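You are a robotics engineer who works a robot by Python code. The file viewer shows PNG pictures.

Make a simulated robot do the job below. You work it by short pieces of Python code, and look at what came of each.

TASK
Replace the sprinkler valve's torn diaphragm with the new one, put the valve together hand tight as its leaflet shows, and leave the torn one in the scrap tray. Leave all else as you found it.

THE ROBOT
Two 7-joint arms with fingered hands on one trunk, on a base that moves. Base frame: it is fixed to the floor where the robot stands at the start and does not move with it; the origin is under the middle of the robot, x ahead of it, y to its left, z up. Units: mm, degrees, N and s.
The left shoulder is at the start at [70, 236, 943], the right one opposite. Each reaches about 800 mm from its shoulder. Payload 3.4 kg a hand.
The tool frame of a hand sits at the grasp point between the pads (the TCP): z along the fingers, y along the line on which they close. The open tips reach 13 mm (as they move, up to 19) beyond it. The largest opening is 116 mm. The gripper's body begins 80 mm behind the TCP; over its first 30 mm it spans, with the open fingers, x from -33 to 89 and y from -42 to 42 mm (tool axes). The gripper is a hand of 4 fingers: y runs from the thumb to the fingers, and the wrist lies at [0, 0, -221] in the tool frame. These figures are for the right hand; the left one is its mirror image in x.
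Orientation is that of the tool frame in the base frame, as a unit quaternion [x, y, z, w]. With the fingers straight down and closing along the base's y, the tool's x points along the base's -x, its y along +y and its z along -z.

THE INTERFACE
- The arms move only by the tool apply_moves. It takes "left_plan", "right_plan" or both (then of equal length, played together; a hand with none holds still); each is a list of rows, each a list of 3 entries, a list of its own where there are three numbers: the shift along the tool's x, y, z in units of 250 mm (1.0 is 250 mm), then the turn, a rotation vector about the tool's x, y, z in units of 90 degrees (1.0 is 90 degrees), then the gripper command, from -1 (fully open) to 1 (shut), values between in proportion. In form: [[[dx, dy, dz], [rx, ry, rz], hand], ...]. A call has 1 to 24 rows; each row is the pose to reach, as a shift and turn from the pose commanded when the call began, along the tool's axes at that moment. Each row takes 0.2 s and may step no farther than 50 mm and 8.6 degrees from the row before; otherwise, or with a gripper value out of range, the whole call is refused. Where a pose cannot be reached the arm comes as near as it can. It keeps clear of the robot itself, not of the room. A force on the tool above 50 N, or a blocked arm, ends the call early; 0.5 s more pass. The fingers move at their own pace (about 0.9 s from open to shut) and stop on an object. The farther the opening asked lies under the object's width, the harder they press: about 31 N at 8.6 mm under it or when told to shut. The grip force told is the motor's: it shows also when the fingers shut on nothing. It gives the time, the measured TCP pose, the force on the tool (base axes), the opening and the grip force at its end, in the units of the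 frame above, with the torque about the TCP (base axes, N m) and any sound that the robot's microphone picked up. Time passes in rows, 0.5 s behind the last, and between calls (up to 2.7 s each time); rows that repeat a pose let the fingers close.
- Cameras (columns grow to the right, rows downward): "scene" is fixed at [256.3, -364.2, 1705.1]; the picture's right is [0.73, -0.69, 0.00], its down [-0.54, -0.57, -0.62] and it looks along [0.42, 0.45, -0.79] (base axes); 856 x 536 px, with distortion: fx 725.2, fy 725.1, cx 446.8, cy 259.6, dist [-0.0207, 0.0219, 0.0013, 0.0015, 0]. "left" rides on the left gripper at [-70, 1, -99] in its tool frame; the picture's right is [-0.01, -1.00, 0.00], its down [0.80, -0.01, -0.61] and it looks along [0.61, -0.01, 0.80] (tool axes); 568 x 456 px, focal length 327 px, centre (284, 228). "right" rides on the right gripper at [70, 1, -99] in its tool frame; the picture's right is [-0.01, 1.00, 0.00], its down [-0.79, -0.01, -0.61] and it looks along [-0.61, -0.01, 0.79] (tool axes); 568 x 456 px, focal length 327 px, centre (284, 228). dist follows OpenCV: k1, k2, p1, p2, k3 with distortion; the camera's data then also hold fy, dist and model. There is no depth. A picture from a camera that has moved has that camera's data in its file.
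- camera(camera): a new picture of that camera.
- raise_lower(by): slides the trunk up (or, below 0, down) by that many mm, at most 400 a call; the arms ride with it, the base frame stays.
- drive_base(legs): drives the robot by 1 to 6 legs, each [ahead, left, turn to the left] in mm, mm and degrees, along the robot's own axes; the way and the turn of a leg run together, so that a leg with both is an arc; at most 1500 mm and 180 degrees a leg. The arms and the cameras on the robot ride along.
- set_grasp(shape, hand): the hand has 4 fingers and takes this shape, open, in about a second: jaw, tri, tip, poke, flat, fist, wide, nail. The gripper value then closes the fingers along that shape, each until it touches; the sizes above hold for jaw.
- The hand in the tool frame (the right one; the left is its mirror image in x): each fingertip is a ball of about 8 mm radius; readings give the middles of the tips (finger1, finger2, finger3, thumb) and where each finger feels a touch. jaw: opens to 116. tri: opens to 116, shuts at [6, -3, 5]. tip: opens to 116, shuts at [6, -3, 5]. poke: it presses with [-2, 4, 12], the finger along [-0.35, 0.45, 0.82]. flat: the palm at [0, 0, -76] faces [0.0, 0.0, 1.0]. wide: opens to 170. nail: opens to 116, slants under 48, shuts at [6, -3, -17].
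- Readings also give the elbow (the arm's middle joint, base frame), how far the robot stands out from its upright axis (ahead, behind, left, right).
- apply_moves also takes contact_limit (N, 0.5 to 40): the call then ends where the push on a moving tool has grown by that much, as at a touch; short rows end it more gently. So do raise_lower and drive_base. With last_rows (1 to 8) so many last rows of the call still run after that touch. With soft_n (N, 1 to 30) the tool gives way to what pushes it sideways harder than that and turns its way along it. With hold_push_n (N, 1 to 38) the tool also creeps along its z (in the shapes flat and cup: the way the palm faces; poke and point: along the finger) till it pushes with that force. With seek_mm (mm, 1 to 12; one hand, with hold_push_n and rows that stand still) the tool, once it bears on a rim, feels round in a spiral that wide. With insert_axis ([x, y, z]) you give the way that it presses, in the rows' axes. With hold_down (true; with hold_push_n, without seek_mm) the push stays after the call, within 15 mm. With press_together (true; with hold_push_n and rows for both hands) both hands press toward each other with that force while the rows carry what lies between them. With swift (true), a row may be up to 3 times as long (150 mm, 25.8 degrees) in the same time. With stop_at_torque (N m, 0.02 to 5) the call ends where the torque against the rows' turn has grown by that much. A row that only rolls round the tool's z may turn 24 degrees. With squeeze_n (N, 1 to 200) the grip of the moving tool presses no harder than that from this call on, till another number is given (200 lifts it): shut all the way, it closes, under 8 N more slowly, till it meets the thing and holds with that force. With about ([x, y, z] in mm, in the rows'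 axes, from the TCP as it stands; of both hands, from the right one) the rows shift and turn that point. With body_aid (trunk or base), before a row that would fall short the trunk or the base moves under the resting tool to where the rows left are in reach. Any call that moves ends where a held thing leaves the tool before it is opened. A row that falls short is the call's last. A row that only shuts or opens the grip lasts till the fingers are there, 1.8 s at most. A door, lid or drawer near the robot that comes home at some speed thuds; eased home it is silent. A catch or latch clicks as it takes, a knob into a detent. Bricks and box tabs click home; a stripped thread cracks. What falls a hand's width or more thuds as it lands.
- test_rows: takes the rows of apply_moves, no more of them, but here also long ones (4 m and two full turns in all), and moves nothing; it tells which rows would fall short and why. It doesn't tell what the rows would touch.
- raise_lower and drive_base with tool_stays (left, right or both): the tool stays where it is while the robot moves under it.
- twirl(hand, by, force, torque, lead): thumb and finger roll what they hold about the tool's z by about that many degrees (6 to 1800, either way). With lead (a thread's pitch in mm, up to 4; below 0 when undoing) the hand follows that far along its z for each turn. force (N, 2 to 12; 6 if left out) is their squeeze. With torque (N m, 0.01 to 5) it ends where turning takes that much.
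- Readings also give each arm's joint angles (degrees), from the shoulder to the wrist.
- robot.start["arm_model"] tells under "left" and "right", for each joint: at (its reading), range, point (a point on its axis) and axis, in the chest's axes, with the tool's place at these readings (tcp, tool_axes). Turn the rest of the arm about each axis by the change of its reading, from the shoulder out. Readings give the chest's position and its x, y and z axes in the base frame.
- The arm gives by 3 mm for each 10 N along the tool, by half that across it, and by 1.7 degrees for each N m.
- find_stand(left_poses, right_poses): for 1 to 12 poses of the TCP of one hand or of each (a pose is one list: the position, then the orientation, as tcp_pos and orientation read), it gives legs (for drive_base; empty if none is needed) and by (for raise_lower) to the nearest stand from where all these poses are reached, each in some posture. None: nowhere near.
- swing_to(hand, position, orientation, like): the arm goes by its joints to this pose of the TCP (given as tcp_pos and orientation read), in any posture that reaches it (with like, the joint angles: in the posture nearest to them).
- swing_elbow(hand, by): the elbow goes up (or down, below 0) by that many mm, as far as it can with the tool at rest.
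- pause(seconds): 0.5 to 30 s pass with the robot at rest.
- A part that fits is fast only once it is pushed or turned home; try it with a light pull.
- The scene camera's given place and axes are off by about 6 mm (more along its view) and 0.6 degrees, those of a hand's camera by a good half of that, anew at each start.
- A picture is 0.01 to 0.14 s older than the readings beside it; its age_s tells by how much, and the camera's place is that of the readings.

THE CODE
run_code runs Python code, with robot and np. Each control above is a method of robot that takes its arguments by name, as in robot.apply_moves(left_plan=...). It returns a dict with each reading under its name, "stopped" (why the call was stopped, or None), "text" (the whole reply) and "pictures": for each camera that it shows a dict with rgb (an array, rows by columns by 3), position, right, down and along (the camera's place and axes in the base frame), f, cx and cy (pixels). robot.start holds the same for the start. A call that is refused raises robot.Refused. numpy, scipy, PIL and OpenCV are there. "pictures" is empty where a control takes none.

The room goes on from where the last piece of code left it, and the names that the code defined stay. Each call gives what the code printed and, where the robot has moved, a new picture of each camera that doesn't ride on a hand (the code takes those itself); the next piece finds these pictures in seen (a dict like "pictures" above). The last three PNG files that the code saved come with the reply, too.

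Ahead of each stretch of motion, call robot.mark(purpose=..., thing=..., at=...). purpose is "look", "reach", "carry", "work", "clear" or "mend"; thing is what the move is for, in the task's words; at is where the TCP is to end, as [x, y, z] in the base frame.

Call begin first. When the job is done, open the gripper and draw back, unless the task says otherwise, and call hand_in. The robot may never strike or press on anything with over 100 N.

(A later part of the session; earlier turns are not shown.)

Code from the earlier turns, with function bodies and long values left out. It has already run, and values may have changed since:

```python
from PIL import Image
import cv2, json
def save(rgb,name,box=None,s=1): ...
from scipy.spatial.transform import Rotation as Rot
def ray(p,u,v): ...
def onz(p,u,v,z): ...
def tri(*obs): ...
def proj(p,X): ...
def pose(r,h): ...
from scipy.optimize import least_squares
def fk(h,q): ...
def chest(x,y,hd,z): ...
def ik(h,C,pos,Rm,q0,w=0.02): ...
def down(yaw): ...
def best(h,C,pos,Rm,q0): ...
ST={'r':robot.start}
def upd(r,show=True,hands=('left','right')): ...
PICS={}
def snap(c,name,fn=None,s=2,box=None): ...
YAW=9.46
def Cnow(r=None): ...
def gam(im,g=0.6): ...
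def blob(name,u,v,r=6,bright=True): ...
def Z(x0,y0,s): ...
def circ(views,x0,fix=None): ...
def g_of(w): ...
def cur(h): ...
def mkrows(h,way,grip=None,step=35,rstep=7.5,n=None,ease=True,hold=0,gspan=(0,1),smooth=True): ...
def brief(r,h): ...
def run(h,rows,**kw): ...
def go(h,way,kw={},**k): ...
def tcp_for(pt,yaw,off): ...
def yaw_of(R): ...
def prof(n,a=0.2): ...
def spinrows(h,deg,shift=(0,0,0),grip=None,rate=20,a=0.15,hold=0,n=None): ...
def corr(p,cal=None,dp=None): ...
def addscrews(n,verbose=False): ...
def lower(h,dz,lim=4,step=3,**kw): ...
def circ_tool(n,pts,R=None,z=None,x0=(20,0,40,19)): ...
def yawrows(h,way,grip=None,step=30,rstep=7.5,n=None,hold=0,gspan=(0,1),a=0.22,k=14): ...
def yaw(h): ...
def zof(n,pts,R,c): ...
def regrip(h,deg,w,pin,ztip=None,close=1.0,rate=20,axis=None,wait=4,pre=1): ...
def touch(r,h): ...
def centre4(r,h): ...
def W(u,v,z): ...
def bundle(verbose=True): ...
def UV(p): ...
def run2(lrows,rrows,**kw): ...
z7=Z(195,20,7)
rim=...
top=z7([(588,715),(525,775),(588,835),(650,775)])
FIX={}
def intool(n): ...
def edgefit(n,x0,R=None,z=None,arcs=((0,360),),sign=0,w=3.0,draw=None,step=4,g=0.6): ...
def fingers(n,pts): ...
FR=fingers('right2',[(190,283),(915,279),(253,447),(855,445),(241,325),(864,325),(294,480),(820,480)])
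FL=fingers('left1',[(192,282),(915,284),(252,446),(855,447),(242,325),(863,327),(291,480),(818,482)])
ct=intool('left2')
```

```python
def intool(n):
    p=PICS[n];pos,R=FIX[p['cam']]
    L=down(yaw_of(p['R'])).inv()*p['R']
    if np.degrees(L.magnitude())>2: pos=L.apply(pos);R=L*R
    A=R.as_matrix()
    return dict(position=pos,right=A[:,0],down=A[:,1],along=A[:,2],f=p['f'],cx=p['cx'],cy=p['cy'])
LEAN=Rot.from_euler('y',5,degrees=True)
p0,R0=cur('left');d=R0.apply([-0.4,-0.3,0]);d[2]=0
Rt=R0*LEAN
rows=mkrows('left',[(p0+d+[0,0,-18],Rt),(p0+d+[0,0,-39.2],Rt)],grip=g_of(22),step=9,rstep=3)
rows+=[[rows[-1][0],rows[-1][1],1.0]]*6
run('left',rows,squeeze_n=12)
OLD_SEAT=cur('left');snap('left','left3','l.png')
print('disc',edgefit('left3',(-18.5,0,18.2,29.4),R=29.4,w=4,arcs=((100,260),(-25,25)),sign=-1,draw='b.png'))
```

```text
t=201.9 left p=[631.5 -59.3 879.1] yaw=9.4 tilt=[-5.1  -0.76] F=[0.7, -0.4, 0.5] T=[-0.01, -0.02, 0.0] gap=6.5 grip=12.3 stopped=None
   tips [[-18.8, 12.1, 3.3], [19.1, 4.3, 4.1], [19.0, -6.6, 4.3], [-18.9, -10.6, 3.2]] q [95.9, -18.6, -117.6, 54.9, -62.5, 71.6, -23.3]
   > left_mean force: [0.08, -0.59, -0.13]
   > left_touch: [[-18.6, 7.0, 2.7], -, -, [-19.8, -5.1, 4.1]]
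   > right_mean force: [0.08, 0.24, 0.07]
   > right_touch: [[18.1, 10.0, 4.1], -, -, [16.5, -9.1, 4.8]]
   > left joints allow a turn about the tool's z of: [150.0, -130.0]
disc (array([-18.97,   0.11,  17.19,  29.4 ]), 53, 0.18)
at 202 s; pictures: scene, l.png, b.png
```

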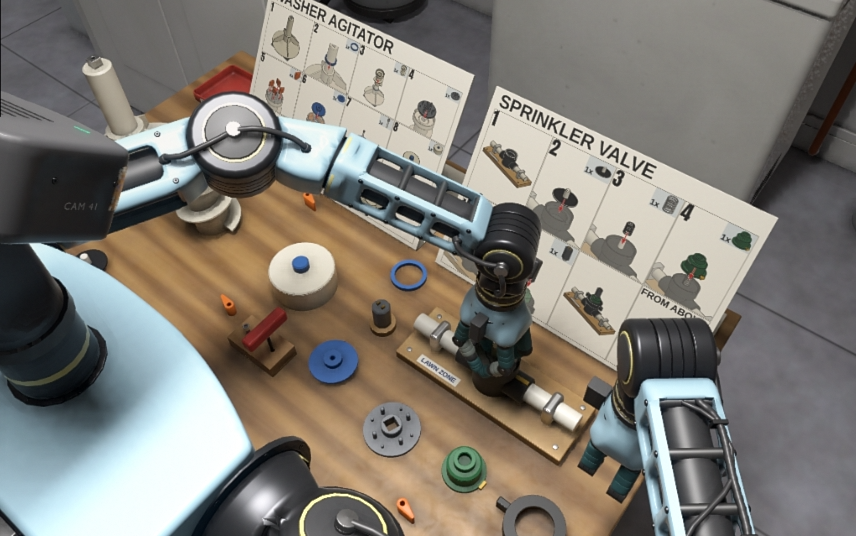

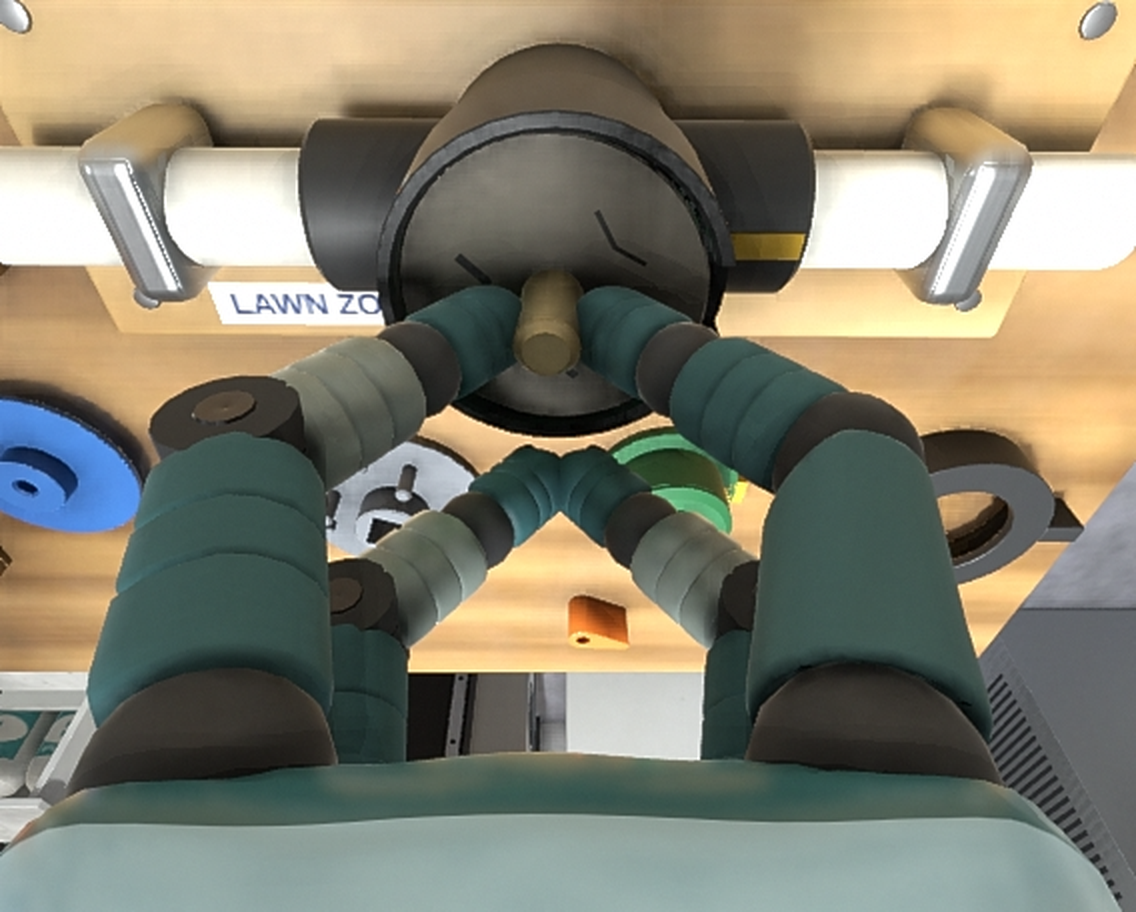

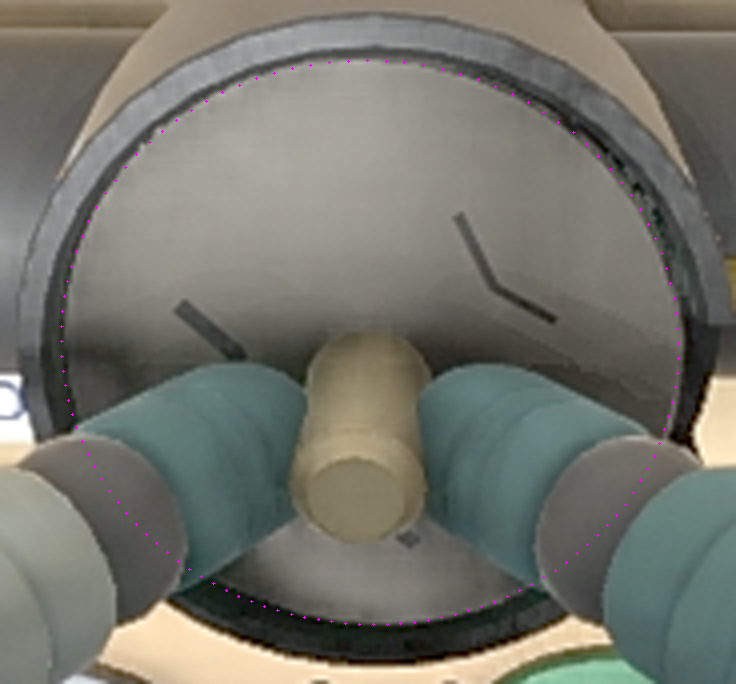

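```python
robot.mark(purpose='carry',thing='torn diaphragm',at=W(829,614,803).tolist())
r=lower('left',42,lim=6,step=5)
snap('left','left4','l.png');save(gam(snap('scene','scene38')['rgb'],.5),'b.png',(450,300,550,410),9)
C=chest(*W(272,400,0)[:2],9.46,1183)
q=np.array([120,10,-110,80,-60,85,-20.])
Rl=(down(YAW)*LEAN).as_matrix()
for pos in (W(750,614,985),W(829,614,985),W(829,614,803)):
    qq,e,el=best('left',C,pos,Rl,q);pts=(C[1]@fk('left',qq)[2].T).T+C[0];print(qq,e,'elbow',UV(el),'wrist',UV(pts[5]))
```

```text
t=204.3 left p=[631.2 -59.5 921.7] yaw=9.4 tilt=[-5.1  -0.76] F=[0.1, 0.2, -0.8] T=[0.01, 0.02, 0.03] gap=6.4 grip=11.9 stopped=None
   tips [[-18.8, 12.1, 3.3], [19.1, 4.3, 4.1], [19.0, -6.6, 4.3], [-18.9, -10.6, 3.2]] q [100.7, -17.0, -114.2, 57.3, -60.9, 75.2, -22.5]
   > left_touch: [[-20.5, 7.7, 2.6], -, -, [-20.0, -5.1, 4.3]]
   > right_touch: [[19.4, 11.1, 3.8], -, -, [17.4, -8.7, 5.4]]
   > left joints allow a turn about the tool's z of: [150.0, -140.0]
[ 109.42   45.6  -111.56   95.65  -73.48   85.06  -43.89] 0.0 elbow [ 541.85  813.23 1243.56] wrist [ 769.29  613.91 1205.56]
[ 105.23   31.54 -112.08   68.57  -69.91   86.42  -56.95] 0.0 elbow [ 581.07  756.85 1238.13] wrist [ 848.29  613.9  1205.56]
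[  77.56   27.59 -100.15   57.68  -88.29   75.12  -59.54] 0.0 elbow [ 588.55  738.02 1123.7 ] wrist [ 848.3   613.9  1023.56]
at 204 s; pictures: scene, l.png, b.png
```

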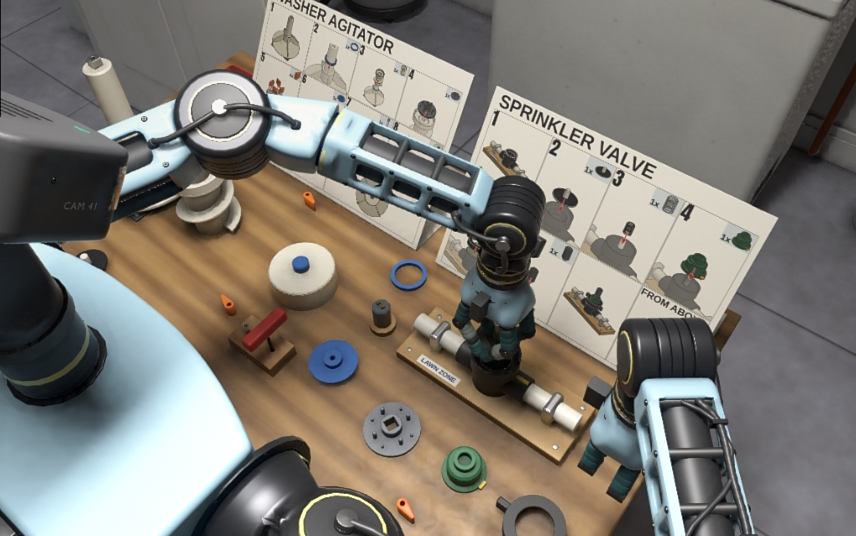

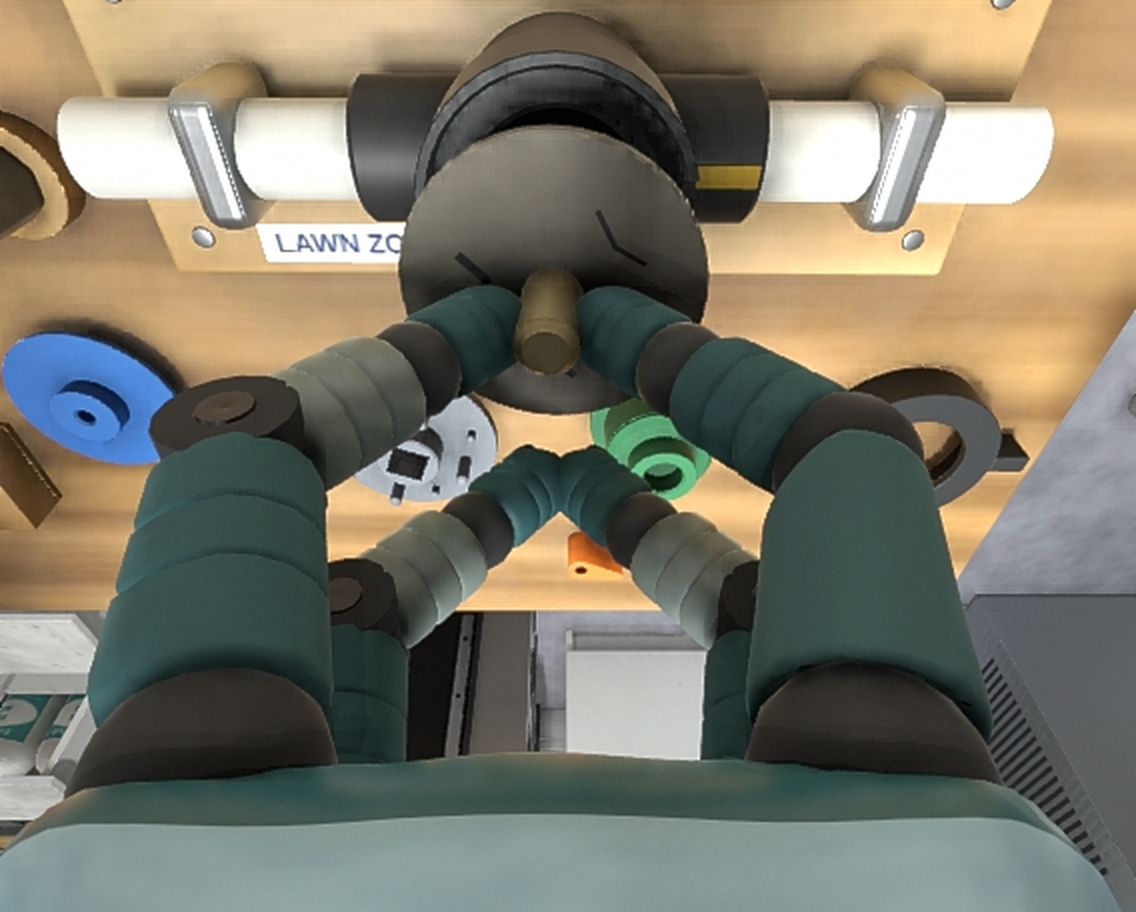

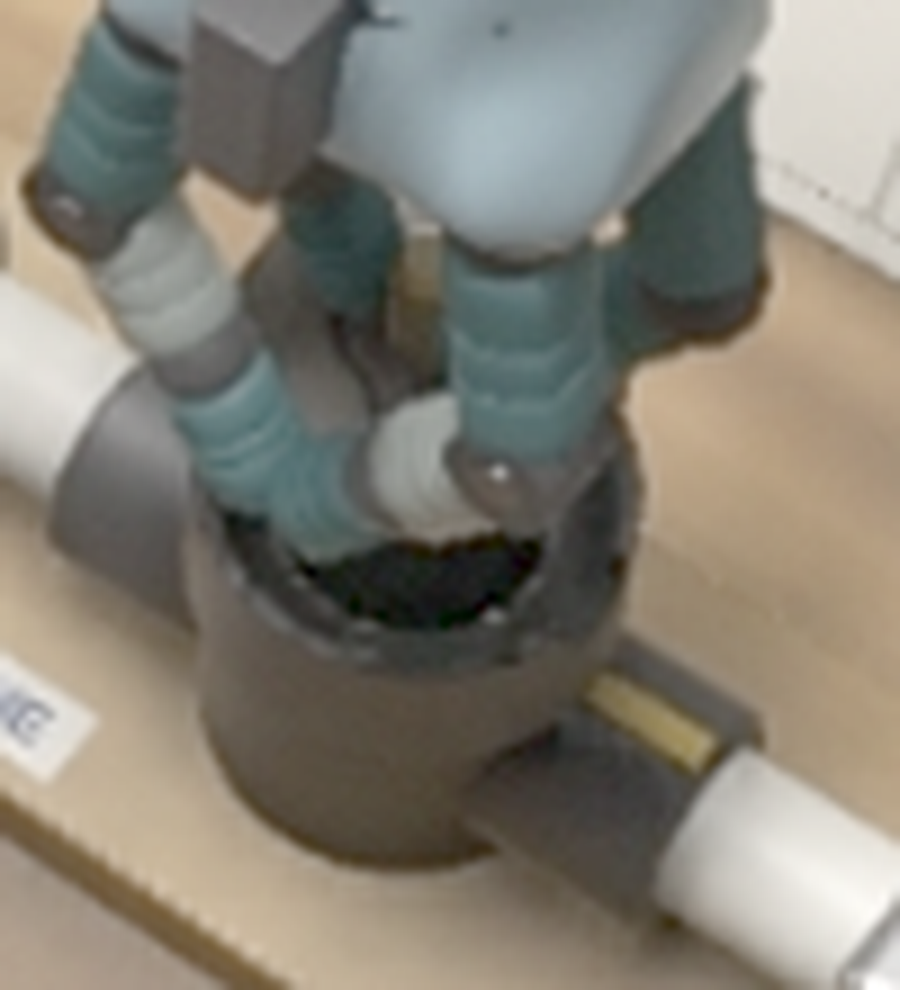

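```python
sc=corr('scene0');save(gam(PICS['scene0']['rgb'],.5),'a.png',(40,280,240,450),5)
for pt in [(159,432),(176,414),(149,424)]: print(UV(onz(sc,*pt,0)))
c=corr('right37')
for pt in [(650,20),(690,15),(313,20),(283,22)]: print('r',UV(onz(c,pt[0]/2,pt[1]/2,0)))
print('edge',UV(onz(c,535,45,777)),UV(onz(c,5,48,777)))
for v in (340,360,380):
  for u in (272,290):
    C=chest(*W(u,v,0)[:2],9.46,1183)
    for q in (np.array([90,20,-120,60,-70,70,-50.]),):
        qq,e,el=ik('left',C,W(825,618,803),Rl,q,0.05);pts=(C[1]@fk('left',qq)[2].T).T+C[0];print(u,v,qq,round(e,1),'elbow',UV(el),'wrist',UV(pts[5]))
print(robot.camera(camera='left')['text'][:300], ST['r']['left_elbow'], UV(ST['r']['left_elbow']))
```

```text
[378.06 641.04   0.  ]
[436.87 645.5    0.  ]
[376.79 678.81   0.  ]
r [ 429.65 -375.76    0.  ]
r [ 375.8  -381.05    0.  ]
r [ 888.08 -378.81    0.  ]
r [ 929.47 -376.81    0.  ]
edge [ 345.24 -399.51  777.  ] [ 761.77 -400.24  777.  ]
272 340 [  88.82   31.46 -123.24   59.01  -69.69   65.63  -67.87] 0.0 elbow [ 585.52  698.69 1162.83] wrist [ 844.31  617.89 1023.56]
290 340 [  90.56   35.29 -123.91   66.8   -72.29   64.24  -63.96] 0.0 elbow [ 595.2   715.   1169.89] wrist [ 844.32  617.89 1023.56]
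272 360 [  88.76   29.59 -122.87   59.59  -70.08   65.63  -65.32] 0.0 elbow [ 589.41  710.5  1162.66] wrist [ 844.31  617.89 1023.56]
290 360 [  90.43   33.31 -123.51   67.32  -72.61   64.24  -61.37] 0.0 elbow [ 599.88  726.63 1169.6 ] wrist [ 844.31  617.89 1023.56]
272 380 [  88.61   27.54 -122.46   59.8   -70.37   65.69  -62.96] 0.0 elbow [ 593.32  721.41 1162.1 ] wrist [ 844.31  617.89 1023.56]
290 380 [  90.23   31.17 -123.06   67.51  -72.84   64.31  -58.94] 0.0 elbow [ 604.58  737.41 1168.98] wrist [ 844.31  617.89 1023.56]
taken [475.3, 185.5, 1218.7] [ 499.32  104.86 1218.7 ]
at 204 s; pictures: a.png
```

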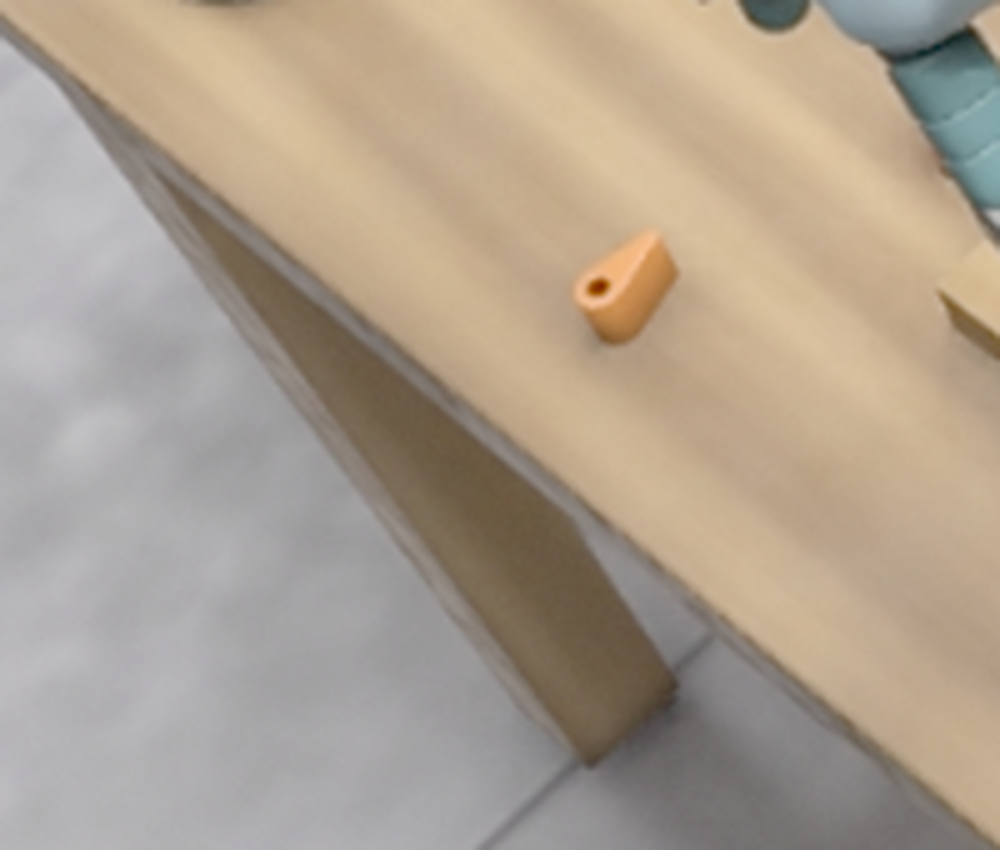

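```python
def hold_R(h,way,**k):
    R=cur(h)[1]; return mkrows(h,[(p,R) for p in way],**k)
Rl_=down(YAW)*LEAN
p0,_=cur('left')
run('left',mkrows('left',[(p0+[0,25,50],Rl_),(W(651,238,1060),Rl_)],step=36))
def leg_to(u,v):
    x,y,hd=ST['r']['robot x, y, heading'];d=W(u,v,0)[:2]-[x,y];c,s_=np.cos(np.radians(hd)),np.sin(np.radians(hd))
    return [float(c*d[0]+s_*d[1]),float(-s_*d[0]+c*d[1]),0.]
print(leg_to(280,340))
r=upd(robot.drive_base(legs=[leg_to(280,340)]),False);brief(r,'left');brief(r,'right');print(UV(np.r_[r['robot x, y, heading'][:2],0]),r['robot x, y, heading'],UV(r['left_tcp_pos']),UV(r['left_elbow']))
snap('left','left5','l.png');snap('right','right38','r.png')
```

```text
t=208.9 left p=[ 601.6  341.1 1058.5] yaw=9.4 tilt=[-5.1  -0.76] F=[0.7, -1.0, -0.8] T=[0.01, 0.0, -0.02] gap=6.4 grip=12.2 stopped=None
   tips [[-19.4, 12.1, 2.3], [19.1, 4.3, 4.1], [19.0, -6.6, 4.3], [-19.0, -10.6, 4.0]] q [123.7, 51.7, -117.0, 95.7, -66.8, 92.4, -50.8]
   > left_touch: [[-19.9, 6.4, 3.6], -, -, [-20.1, -5.7, 3.9]]
   > right_touch: [[19.3, 10.1, 3.5], -, -, [17.6, -9.3, 4.1]]
   > left joints allow a turn about the tool's z of: [120.0, -230.0]
[101.14789522775294, 363.04337110890765, 0.0]
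t=211.4 left p=[ 643.   712.8 1059.8] yaw=9.9 tilt=[-4.65 -0.75] F=[0.6, -0.9, -0.2] T=[0.01, 0.01, 0.02] gap=6.4 grip=11.8 stopped=None
   tips [[-19.4, 12.1, 2.3], [19.1, 4.3, 4.1], [19.0, -6.6, 4.3], [-19.0, -10.6, 4.0]] q [123.8, 51.8, -117.0, 96.1, -67.0, 92.2, -50.5]
   > left_touch: [[-20.1, 6.1, 2.9], -, -, [-20.3, -4.8, 4.2]]
   > right_touch: [[18.6, 9.8, 4.0], -, -, [16.3, -7.8, 4.2]]
t=211.4 right p=[643.7  96.4 965. ] yaw=100.0 tilt=[0. 0.] F=[0.5, -0.2, 0.1] T=[-0.02, 0.0, 0.02] gap=8.0 grip=7.8 stopped=None
   tips [[18.6, 14.7, 4.0], [-19.0, 5.1, 5.3], [-19.4, -6.0, 5.4], [17.8, -13.9, 4.0]] q [61.1, 86.9, -59.6, 125.4, 89.6, -92.1, -142.3]
   > left_touch: [[-20.1, 6.1, 2.9], -, -, [-20.3, -4.8, 4.2]]
   > right_touch: [[18.6, 9.8, 4.0], -, -, [16.3, -7.8, 4.2]]
[279.65 334.28   0.  ] [220.9, 375.7, 9.8] [ 751.41  597.42 1059.8 ] [ 514.32  768.62 1278.9 ]
at 211 s; pictures: scene, l.png, r.png
```

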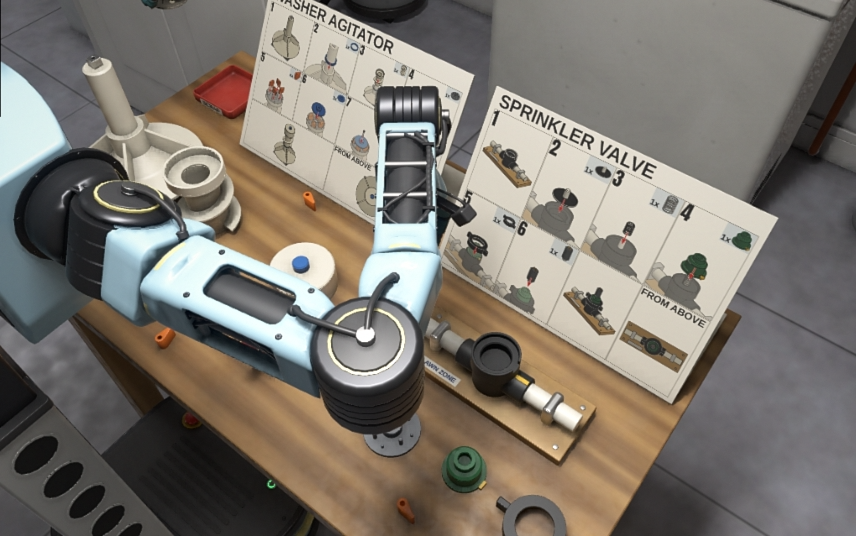

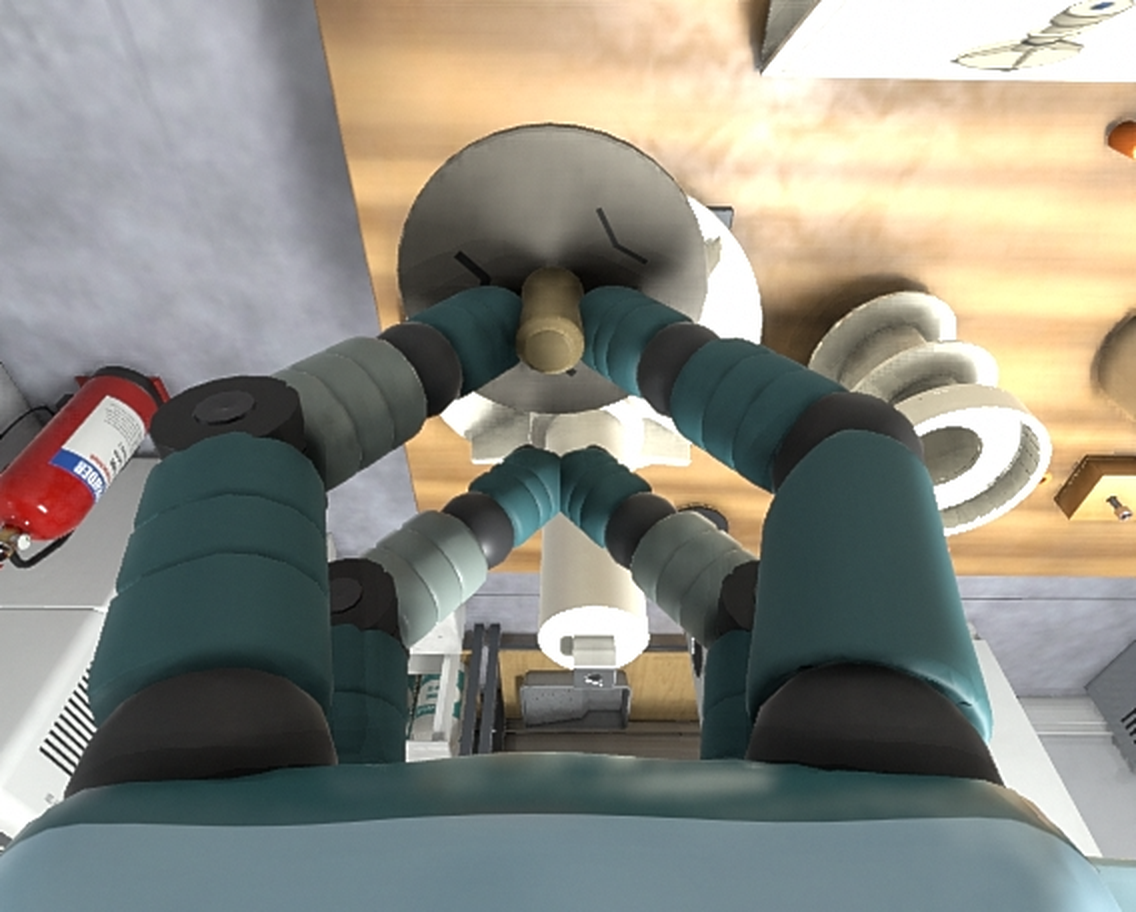

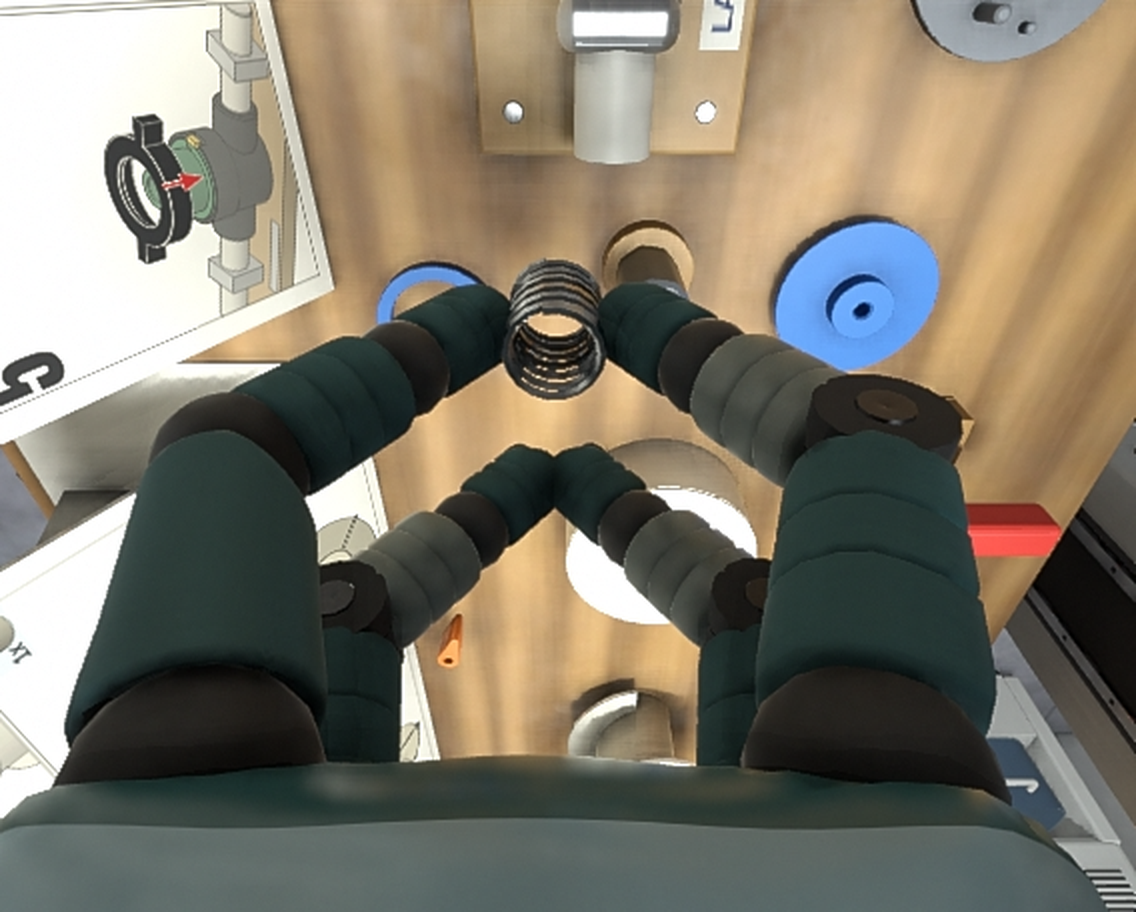

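```python
X,e=tri((corr('left5'),297,340),(corr('scene1'),94.3,60.7));print('agit top',UV(X),e)
print('leaf2L',UV(onz(corr('left5'),380.5,38,778)),'left edge',UV(onz(corr('left5'),159,2,778)))
rows=mkrows('left',[(W(815,618,1010),Rl_),(W(829,618,905),Rl_)],step=28)
print(robot.test_rows(left_plan=rows)['text'])
r=run('left',rows);print(UV(r['left_elbow']))
snap('left','left6','l.png')
```

```text
agit top [ 601.33  582.84 1025.1 ] [3.1, 3.1]
leaf2L [753.35 498.04 778.  ] left edge [780.74 716.71 778.  ]
every row is in reach
left fingertips at the last pose, as now bent (base frame): [[733.0, 762.0, 899.0], [696.0, 748.0, 902.0], [698.0, 737.0, 902.0], [736.0, 739.0, 898.0]]
t=213.9 left p=[715.2 746.7 903.3] yaw=9.4 tilt=[-4.97 -0.98] F=[-0.9, 0.3, 0.3] T=[0.01, 0.01, 0.03] gap=6.4 grip=11.6 stopped=None
   tips [[-19.4, 12.1, 2.3], [19.1, 4.3, 4.1], [19.0, -6.6, 4.3], [-19.0, -10.6, 4.0]] q [101.8, 39.6, -120.7, 71.7, -71.0, 75.8, -63.9]
   > left_touch: [[-19.8, 6.4, 1.8], -, -, [-20.0, -4.8, 4.3]]
   > right_touch: [[20.0, 10.7, 4.7], -, -, [16.9, -8.0, 3.8]]
   > left joints allow a turn about the tool's z of: [110.0, -240.0]
[ 575.15  724.83 1214.2 ]
at 214 s; pictures: scene, l.png
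```

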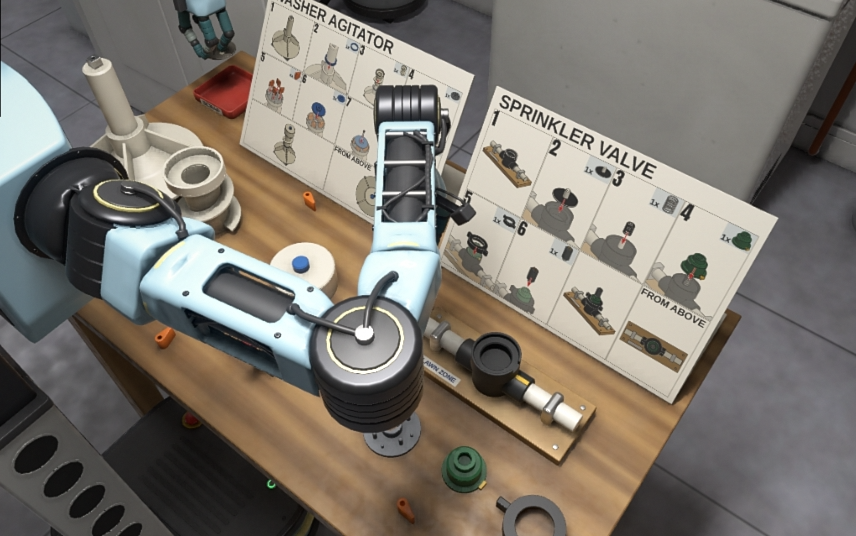

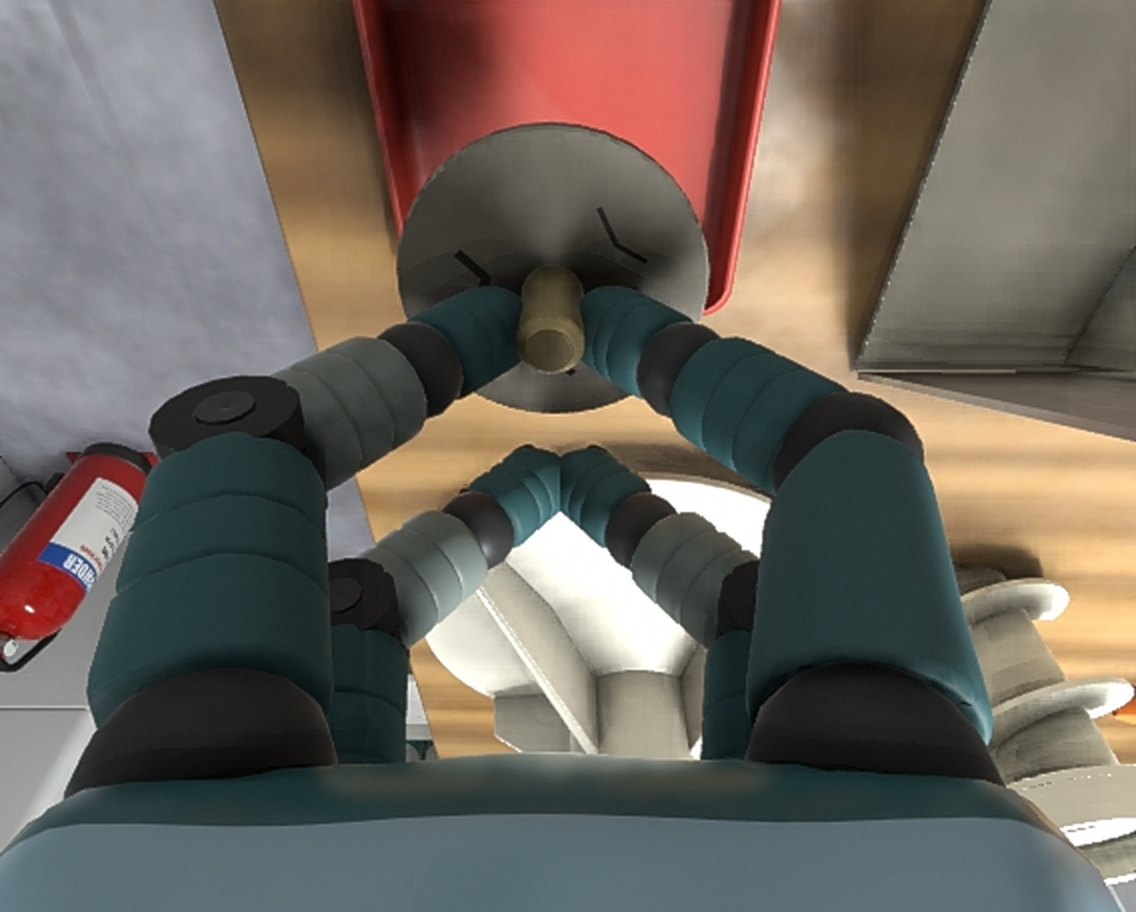

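```python
c=corr('left6')
for pt in [(353,0),(395,228),(781,0),(730,300),(706,316)]: print(UV(onz(c,pt[0]/2,pt[1]/2,798)))
sc=corr('scene1');z8=Z(170,40,8)
print([UV(onz(sc,*q,798)) for q in z8([(185,415),(480,585),(500,197),(660,272)])])
r=run('left',mkrows('left',[(W(836,614,860),Rl_),(W(837,614,816),Rl_)],step=20));print(UV(r['left_elbow']))
snap('left','left7','l.png')
```

```text
[884.14 671.43 798.  ]
[824.23 670.97 798.  ]
[884.72 561.71 798.  ]
[799.17 560.03 798.  ]
[792.91 567.39 798.  ]
[array([793.44, 665.8 , 798.  ]), array([793.85, 560.62, 798.  ]), array([898.9 , 668.34, 798.  ]), array([902.21, 613.44, 798.  ])]
t=215.9 left p=[723.7 744.  816.7] yaw=9.4 tilt=[-4.97 -0.98] F=[-0.5, 0.4, -0.5] T=[-0.03, 0.01, 0.02] gap=5.9 grip=12.0 stopped=None
   tips [[-18.5, 10.0, 2.2], [19.1, 4.3, 4.1], [19.0, -6.6, 4.3], [-19.0, -11.8, 3.7]] q [89.6, 33.4, -120.4, 61.0, -72.1, 67.9, -67.2]
   > left_touch: [[-19.3, 4.7, 3.2], -, -, [-20.7, -6.8, 3.9]]
   > right_touch: [[20.0, 9.9, 4.7], -, -, [16.9, -7.9, 4.3]]
   > left joints allow a turn about the tool's z of: [100.0, -240.0]
[ 594.31  698.62 1166.6 ]
at 216 s; pictures: scene, l.png
```

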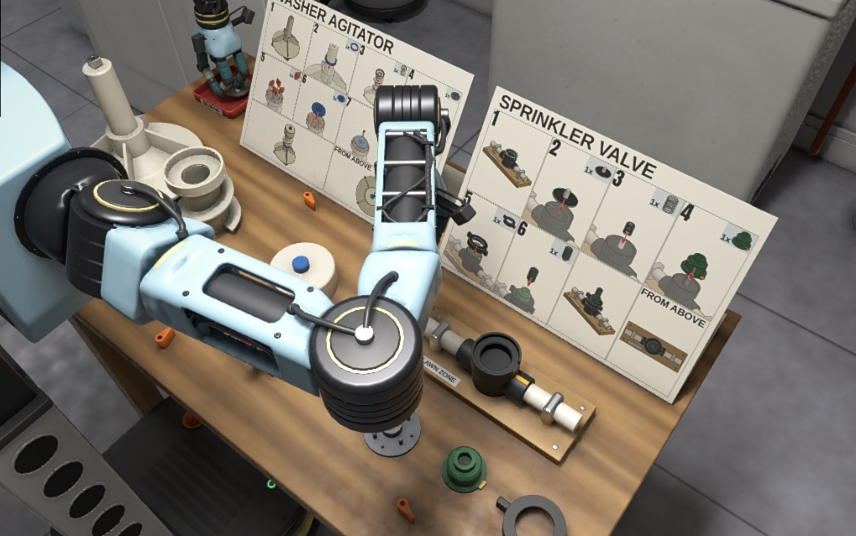

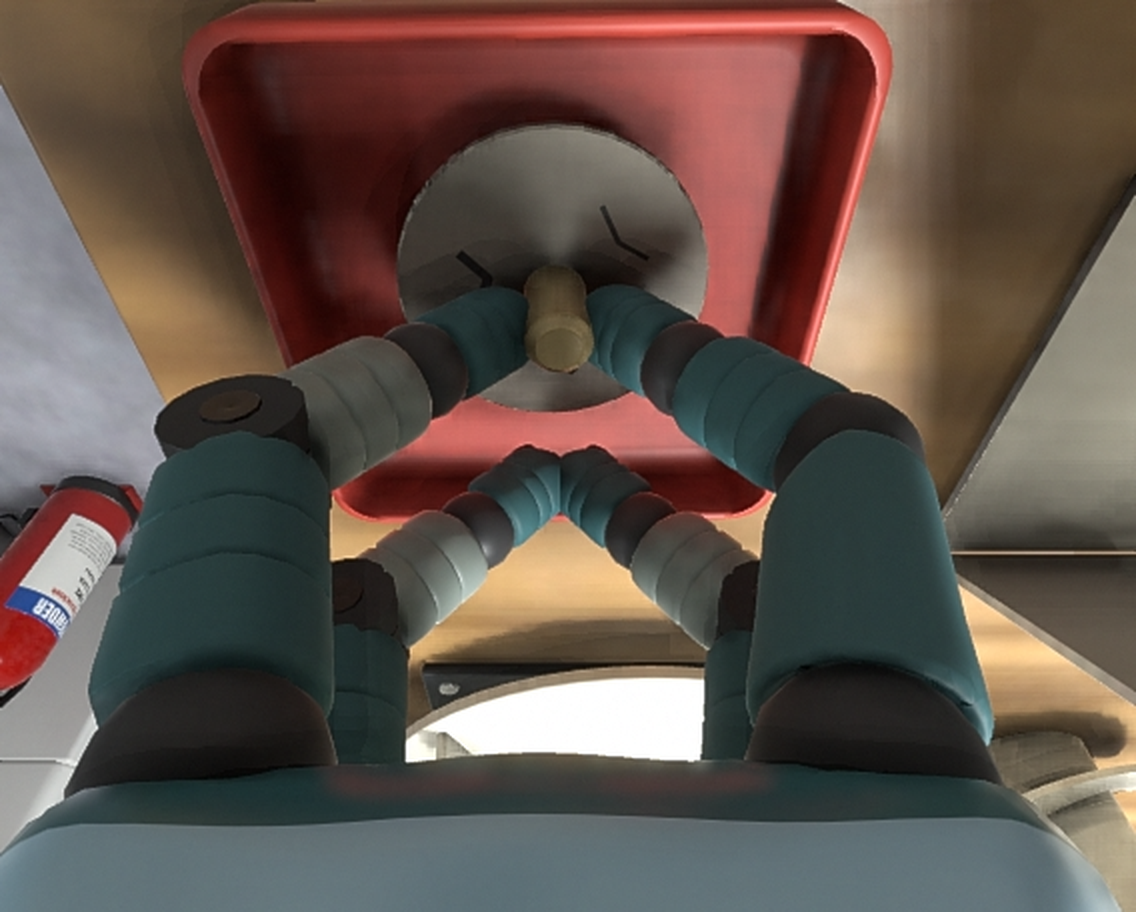

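```python
r=lower('left',-24,lim=3)
if r['stopped']:
    robot.mark(purpose='clear',thing='torn diaphragm',at=W(755,600,1060).tolist())
    run('left',[[[0,0,0],[0,0,0],g_of(28)]]*2)
    snap('left','left8','a.png')
    p0,_=cur('left')
    run('left',mkrows('left',[(p0+[0,0,70],Rl_),(W(810,612,1020),Rl_),(W(755,600,1060),Rl_)],step=32))
    save(snap('scene','scene39')['rgb'],'b.png',(170,40,290,140),8)
```

```text
t=217.4 left p=[725.5 743.6 808.1] yaw=9.4 tilt=[-4.86 -0.97] F=[0.1, 0.4, 1.0] T=[-0.02, -0.01, 0.01] gap=6.5 grip=12.2 stopped=stopped in row 5 (left hand): the force on the tool changed by as much as was asked; the commanded pose now lies on the row's line, as far along as the tool got
   tips [[-19.0, 11.5, 2.5], [19.1, 4.3, 4.1], [19.0, -6.6, 4.3], [-19.3, -11.0, 3.6]] q [88.5, 32.9, -120.2, 59.9, -72.2, 67.2, -67.5]
   > left_touch: [[-20.2, 6.0, 2.8], -, -, [-20.8, -6.0, 3.9]]
   > right_touch: [[20.2, 10.3, 3.8], -, -, [17.4, -8.4, 3.8]]
   > left joints allow a turn about the tool's z of: [100.0, -240.0]
   > stopped in row 5 (left hand): the force on the tool changed by as much as was asked; the commanded pose now lies on the row's line, as far along as the tool got
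t=219.0 left p=[725.3 743.5 808.6] yaw=9.4 tilt=[-4.86 -0.97] F=[-0.1, 0.5, 1.6] T=[-0.05, 0.0, -0.01] gap=27.9 grip=0.0 stopped=None
   tips [[-19.0, 22.7, 4.5], [18.9, 21.8, 5.0], [18.3, -21.8, 4.0], [-19.1, -22.1, 5.1]] q [88.5, 32.9, -120.2, 59.9, -72.2, 67.2, -67.5]
   > left_mean force: [0.09, 0.12, 0.9]
   > left_touch: [-, -, -, [-22.8, -23.8, 14.0]]
   > right_mean force: [-0.03, 0.04, -0.16]
   > right_touch: [[20.4, 10.2, 4.2], -, -, [17.4, -7.9, 3.9]]
   > left joints allow a turn about the tool's z of: [100.0, -240.0]
t=222.3 left p=[ 647.7  713.3 1059.2] yaw=9.4 tilt=[-5.02 -0.41] F=[-0.2, -0.1, 0.2] T=[-0.01, 0.01, 0.01] gap=28.3 grip=0.0 stopped=None
   tips [[-19.0, 22.7, 4.5], [18.9, 21.8, 5.0], [18.3, -21.8, 4.0], [-19.1, -22.1, 5.1]] q [121.0, 51.3, -113.7, 94.5, -68.3, 94.0, -50.8]
   > right_touch: [[18.9, 10.4, 4.1], -, -, [16.4, -7.8, 4.4]]
   > left joints allow a turn about the tool's z of: [120.0, -230.0]
at 222 s; pictures: scene, a.png, b.png
```

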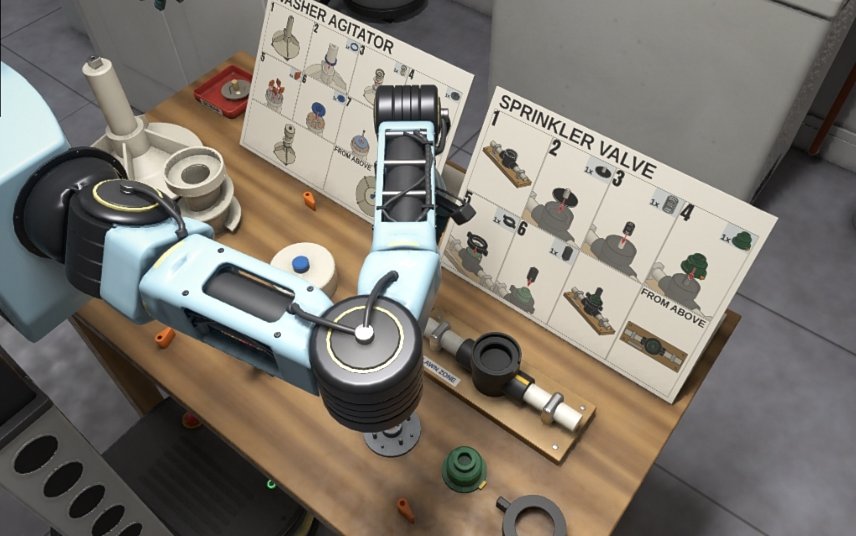

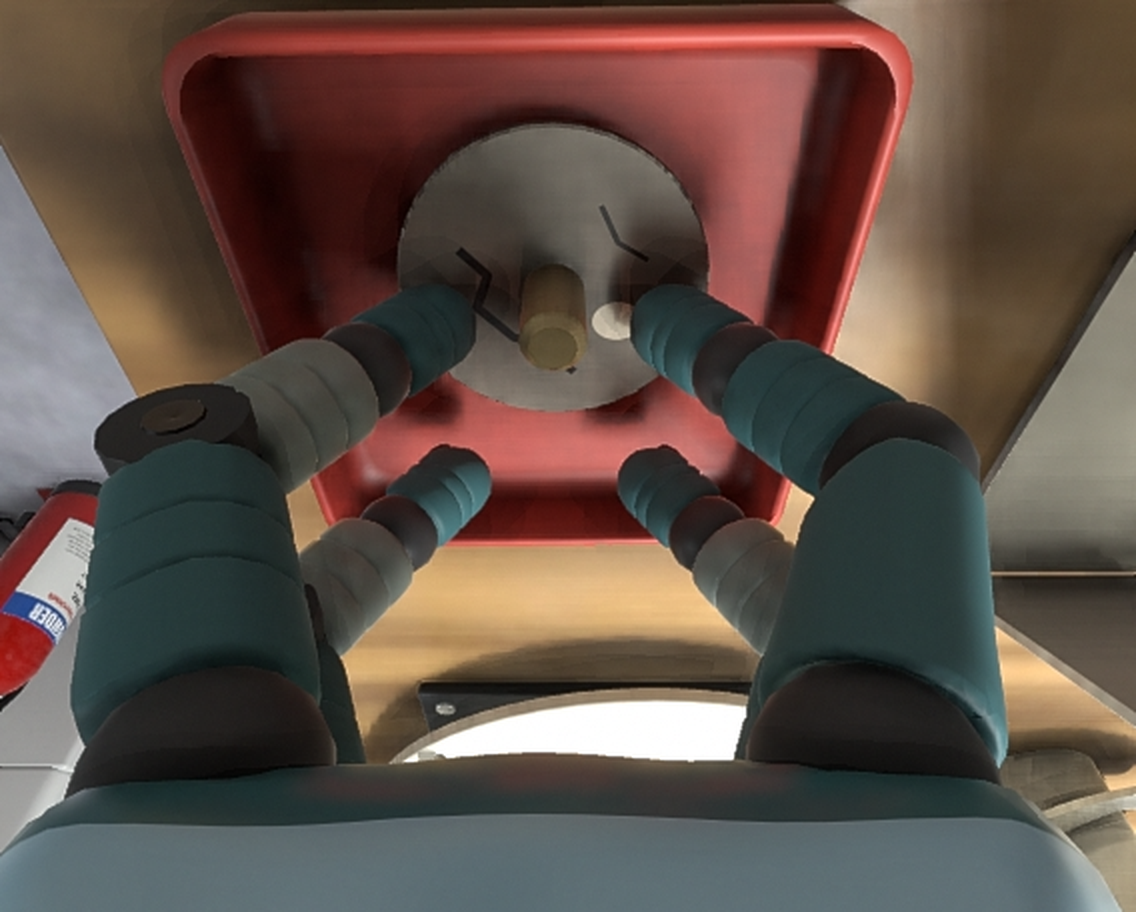

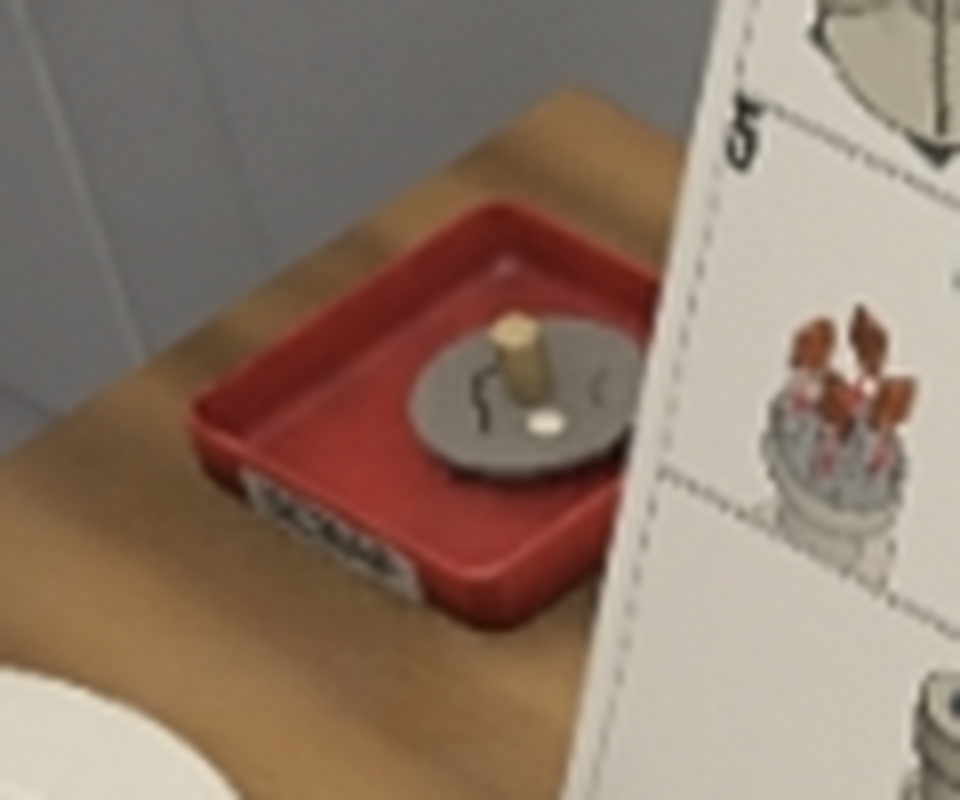

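```python
robot.mark(purpose='reach',thing='new diaphragm',at=W(392,485,805).tolist())
r=upd(robot.drive_base(legs=[leg_to(178,-28)]),False);print(r['stopped'],UV(np.r_[r['robot x, y, heading'][:2],0]),r['robot x, y, heading'],UV(r['left_tcp_pos']))
snap('left','left9','l.png')
C=Cnow()
for pos in (W(480,400,1000),W(392,485,900),W(392,485,805)):
    qq,e,el=ik('left',C,pos,Rl,np.array(r['left_joint angles']),0.05);print(qq,round(e,1),UV(el))
rows=mkrows('left',[(W(470,410,1010),Rl_),(W(395,483,930),Rl_),(W(392,485,858),Rl_)],step=32)
print(len(rows),robot.test_rows(left_plan=rows)['text'])
```

```text
None [177.4  -31.69   0.  ] [180.2, -2.1, 9.3] [ 654.04  230.84 1058.8 ]
[ 119.87  106.15 -108.26  124.77  -88.78  107.94  -69.5 ] 0.1 [ 211.96  474.09 1151.38]
[ 104.7   127.95 -109.84  122.13 -102.28   92.96  -93.9 ] 0.1 [ 110.97  436.35 1137.31]
[  94.61  119.34 -122.66  114.59 -105.07   70.23  -90.6 ] 0.1 [ 139.32  454.26 1159.49]
20 every row is in reach
left fingertips at the last pose, as now bent (base frame): [[321.0, 567.0, 852.0], [284.0, 561.0, 854.0], [291.0, 518.0, 856.0], [328.0, 524.0, 851.0]]
at 226 s; pictures: scene, l.png
```

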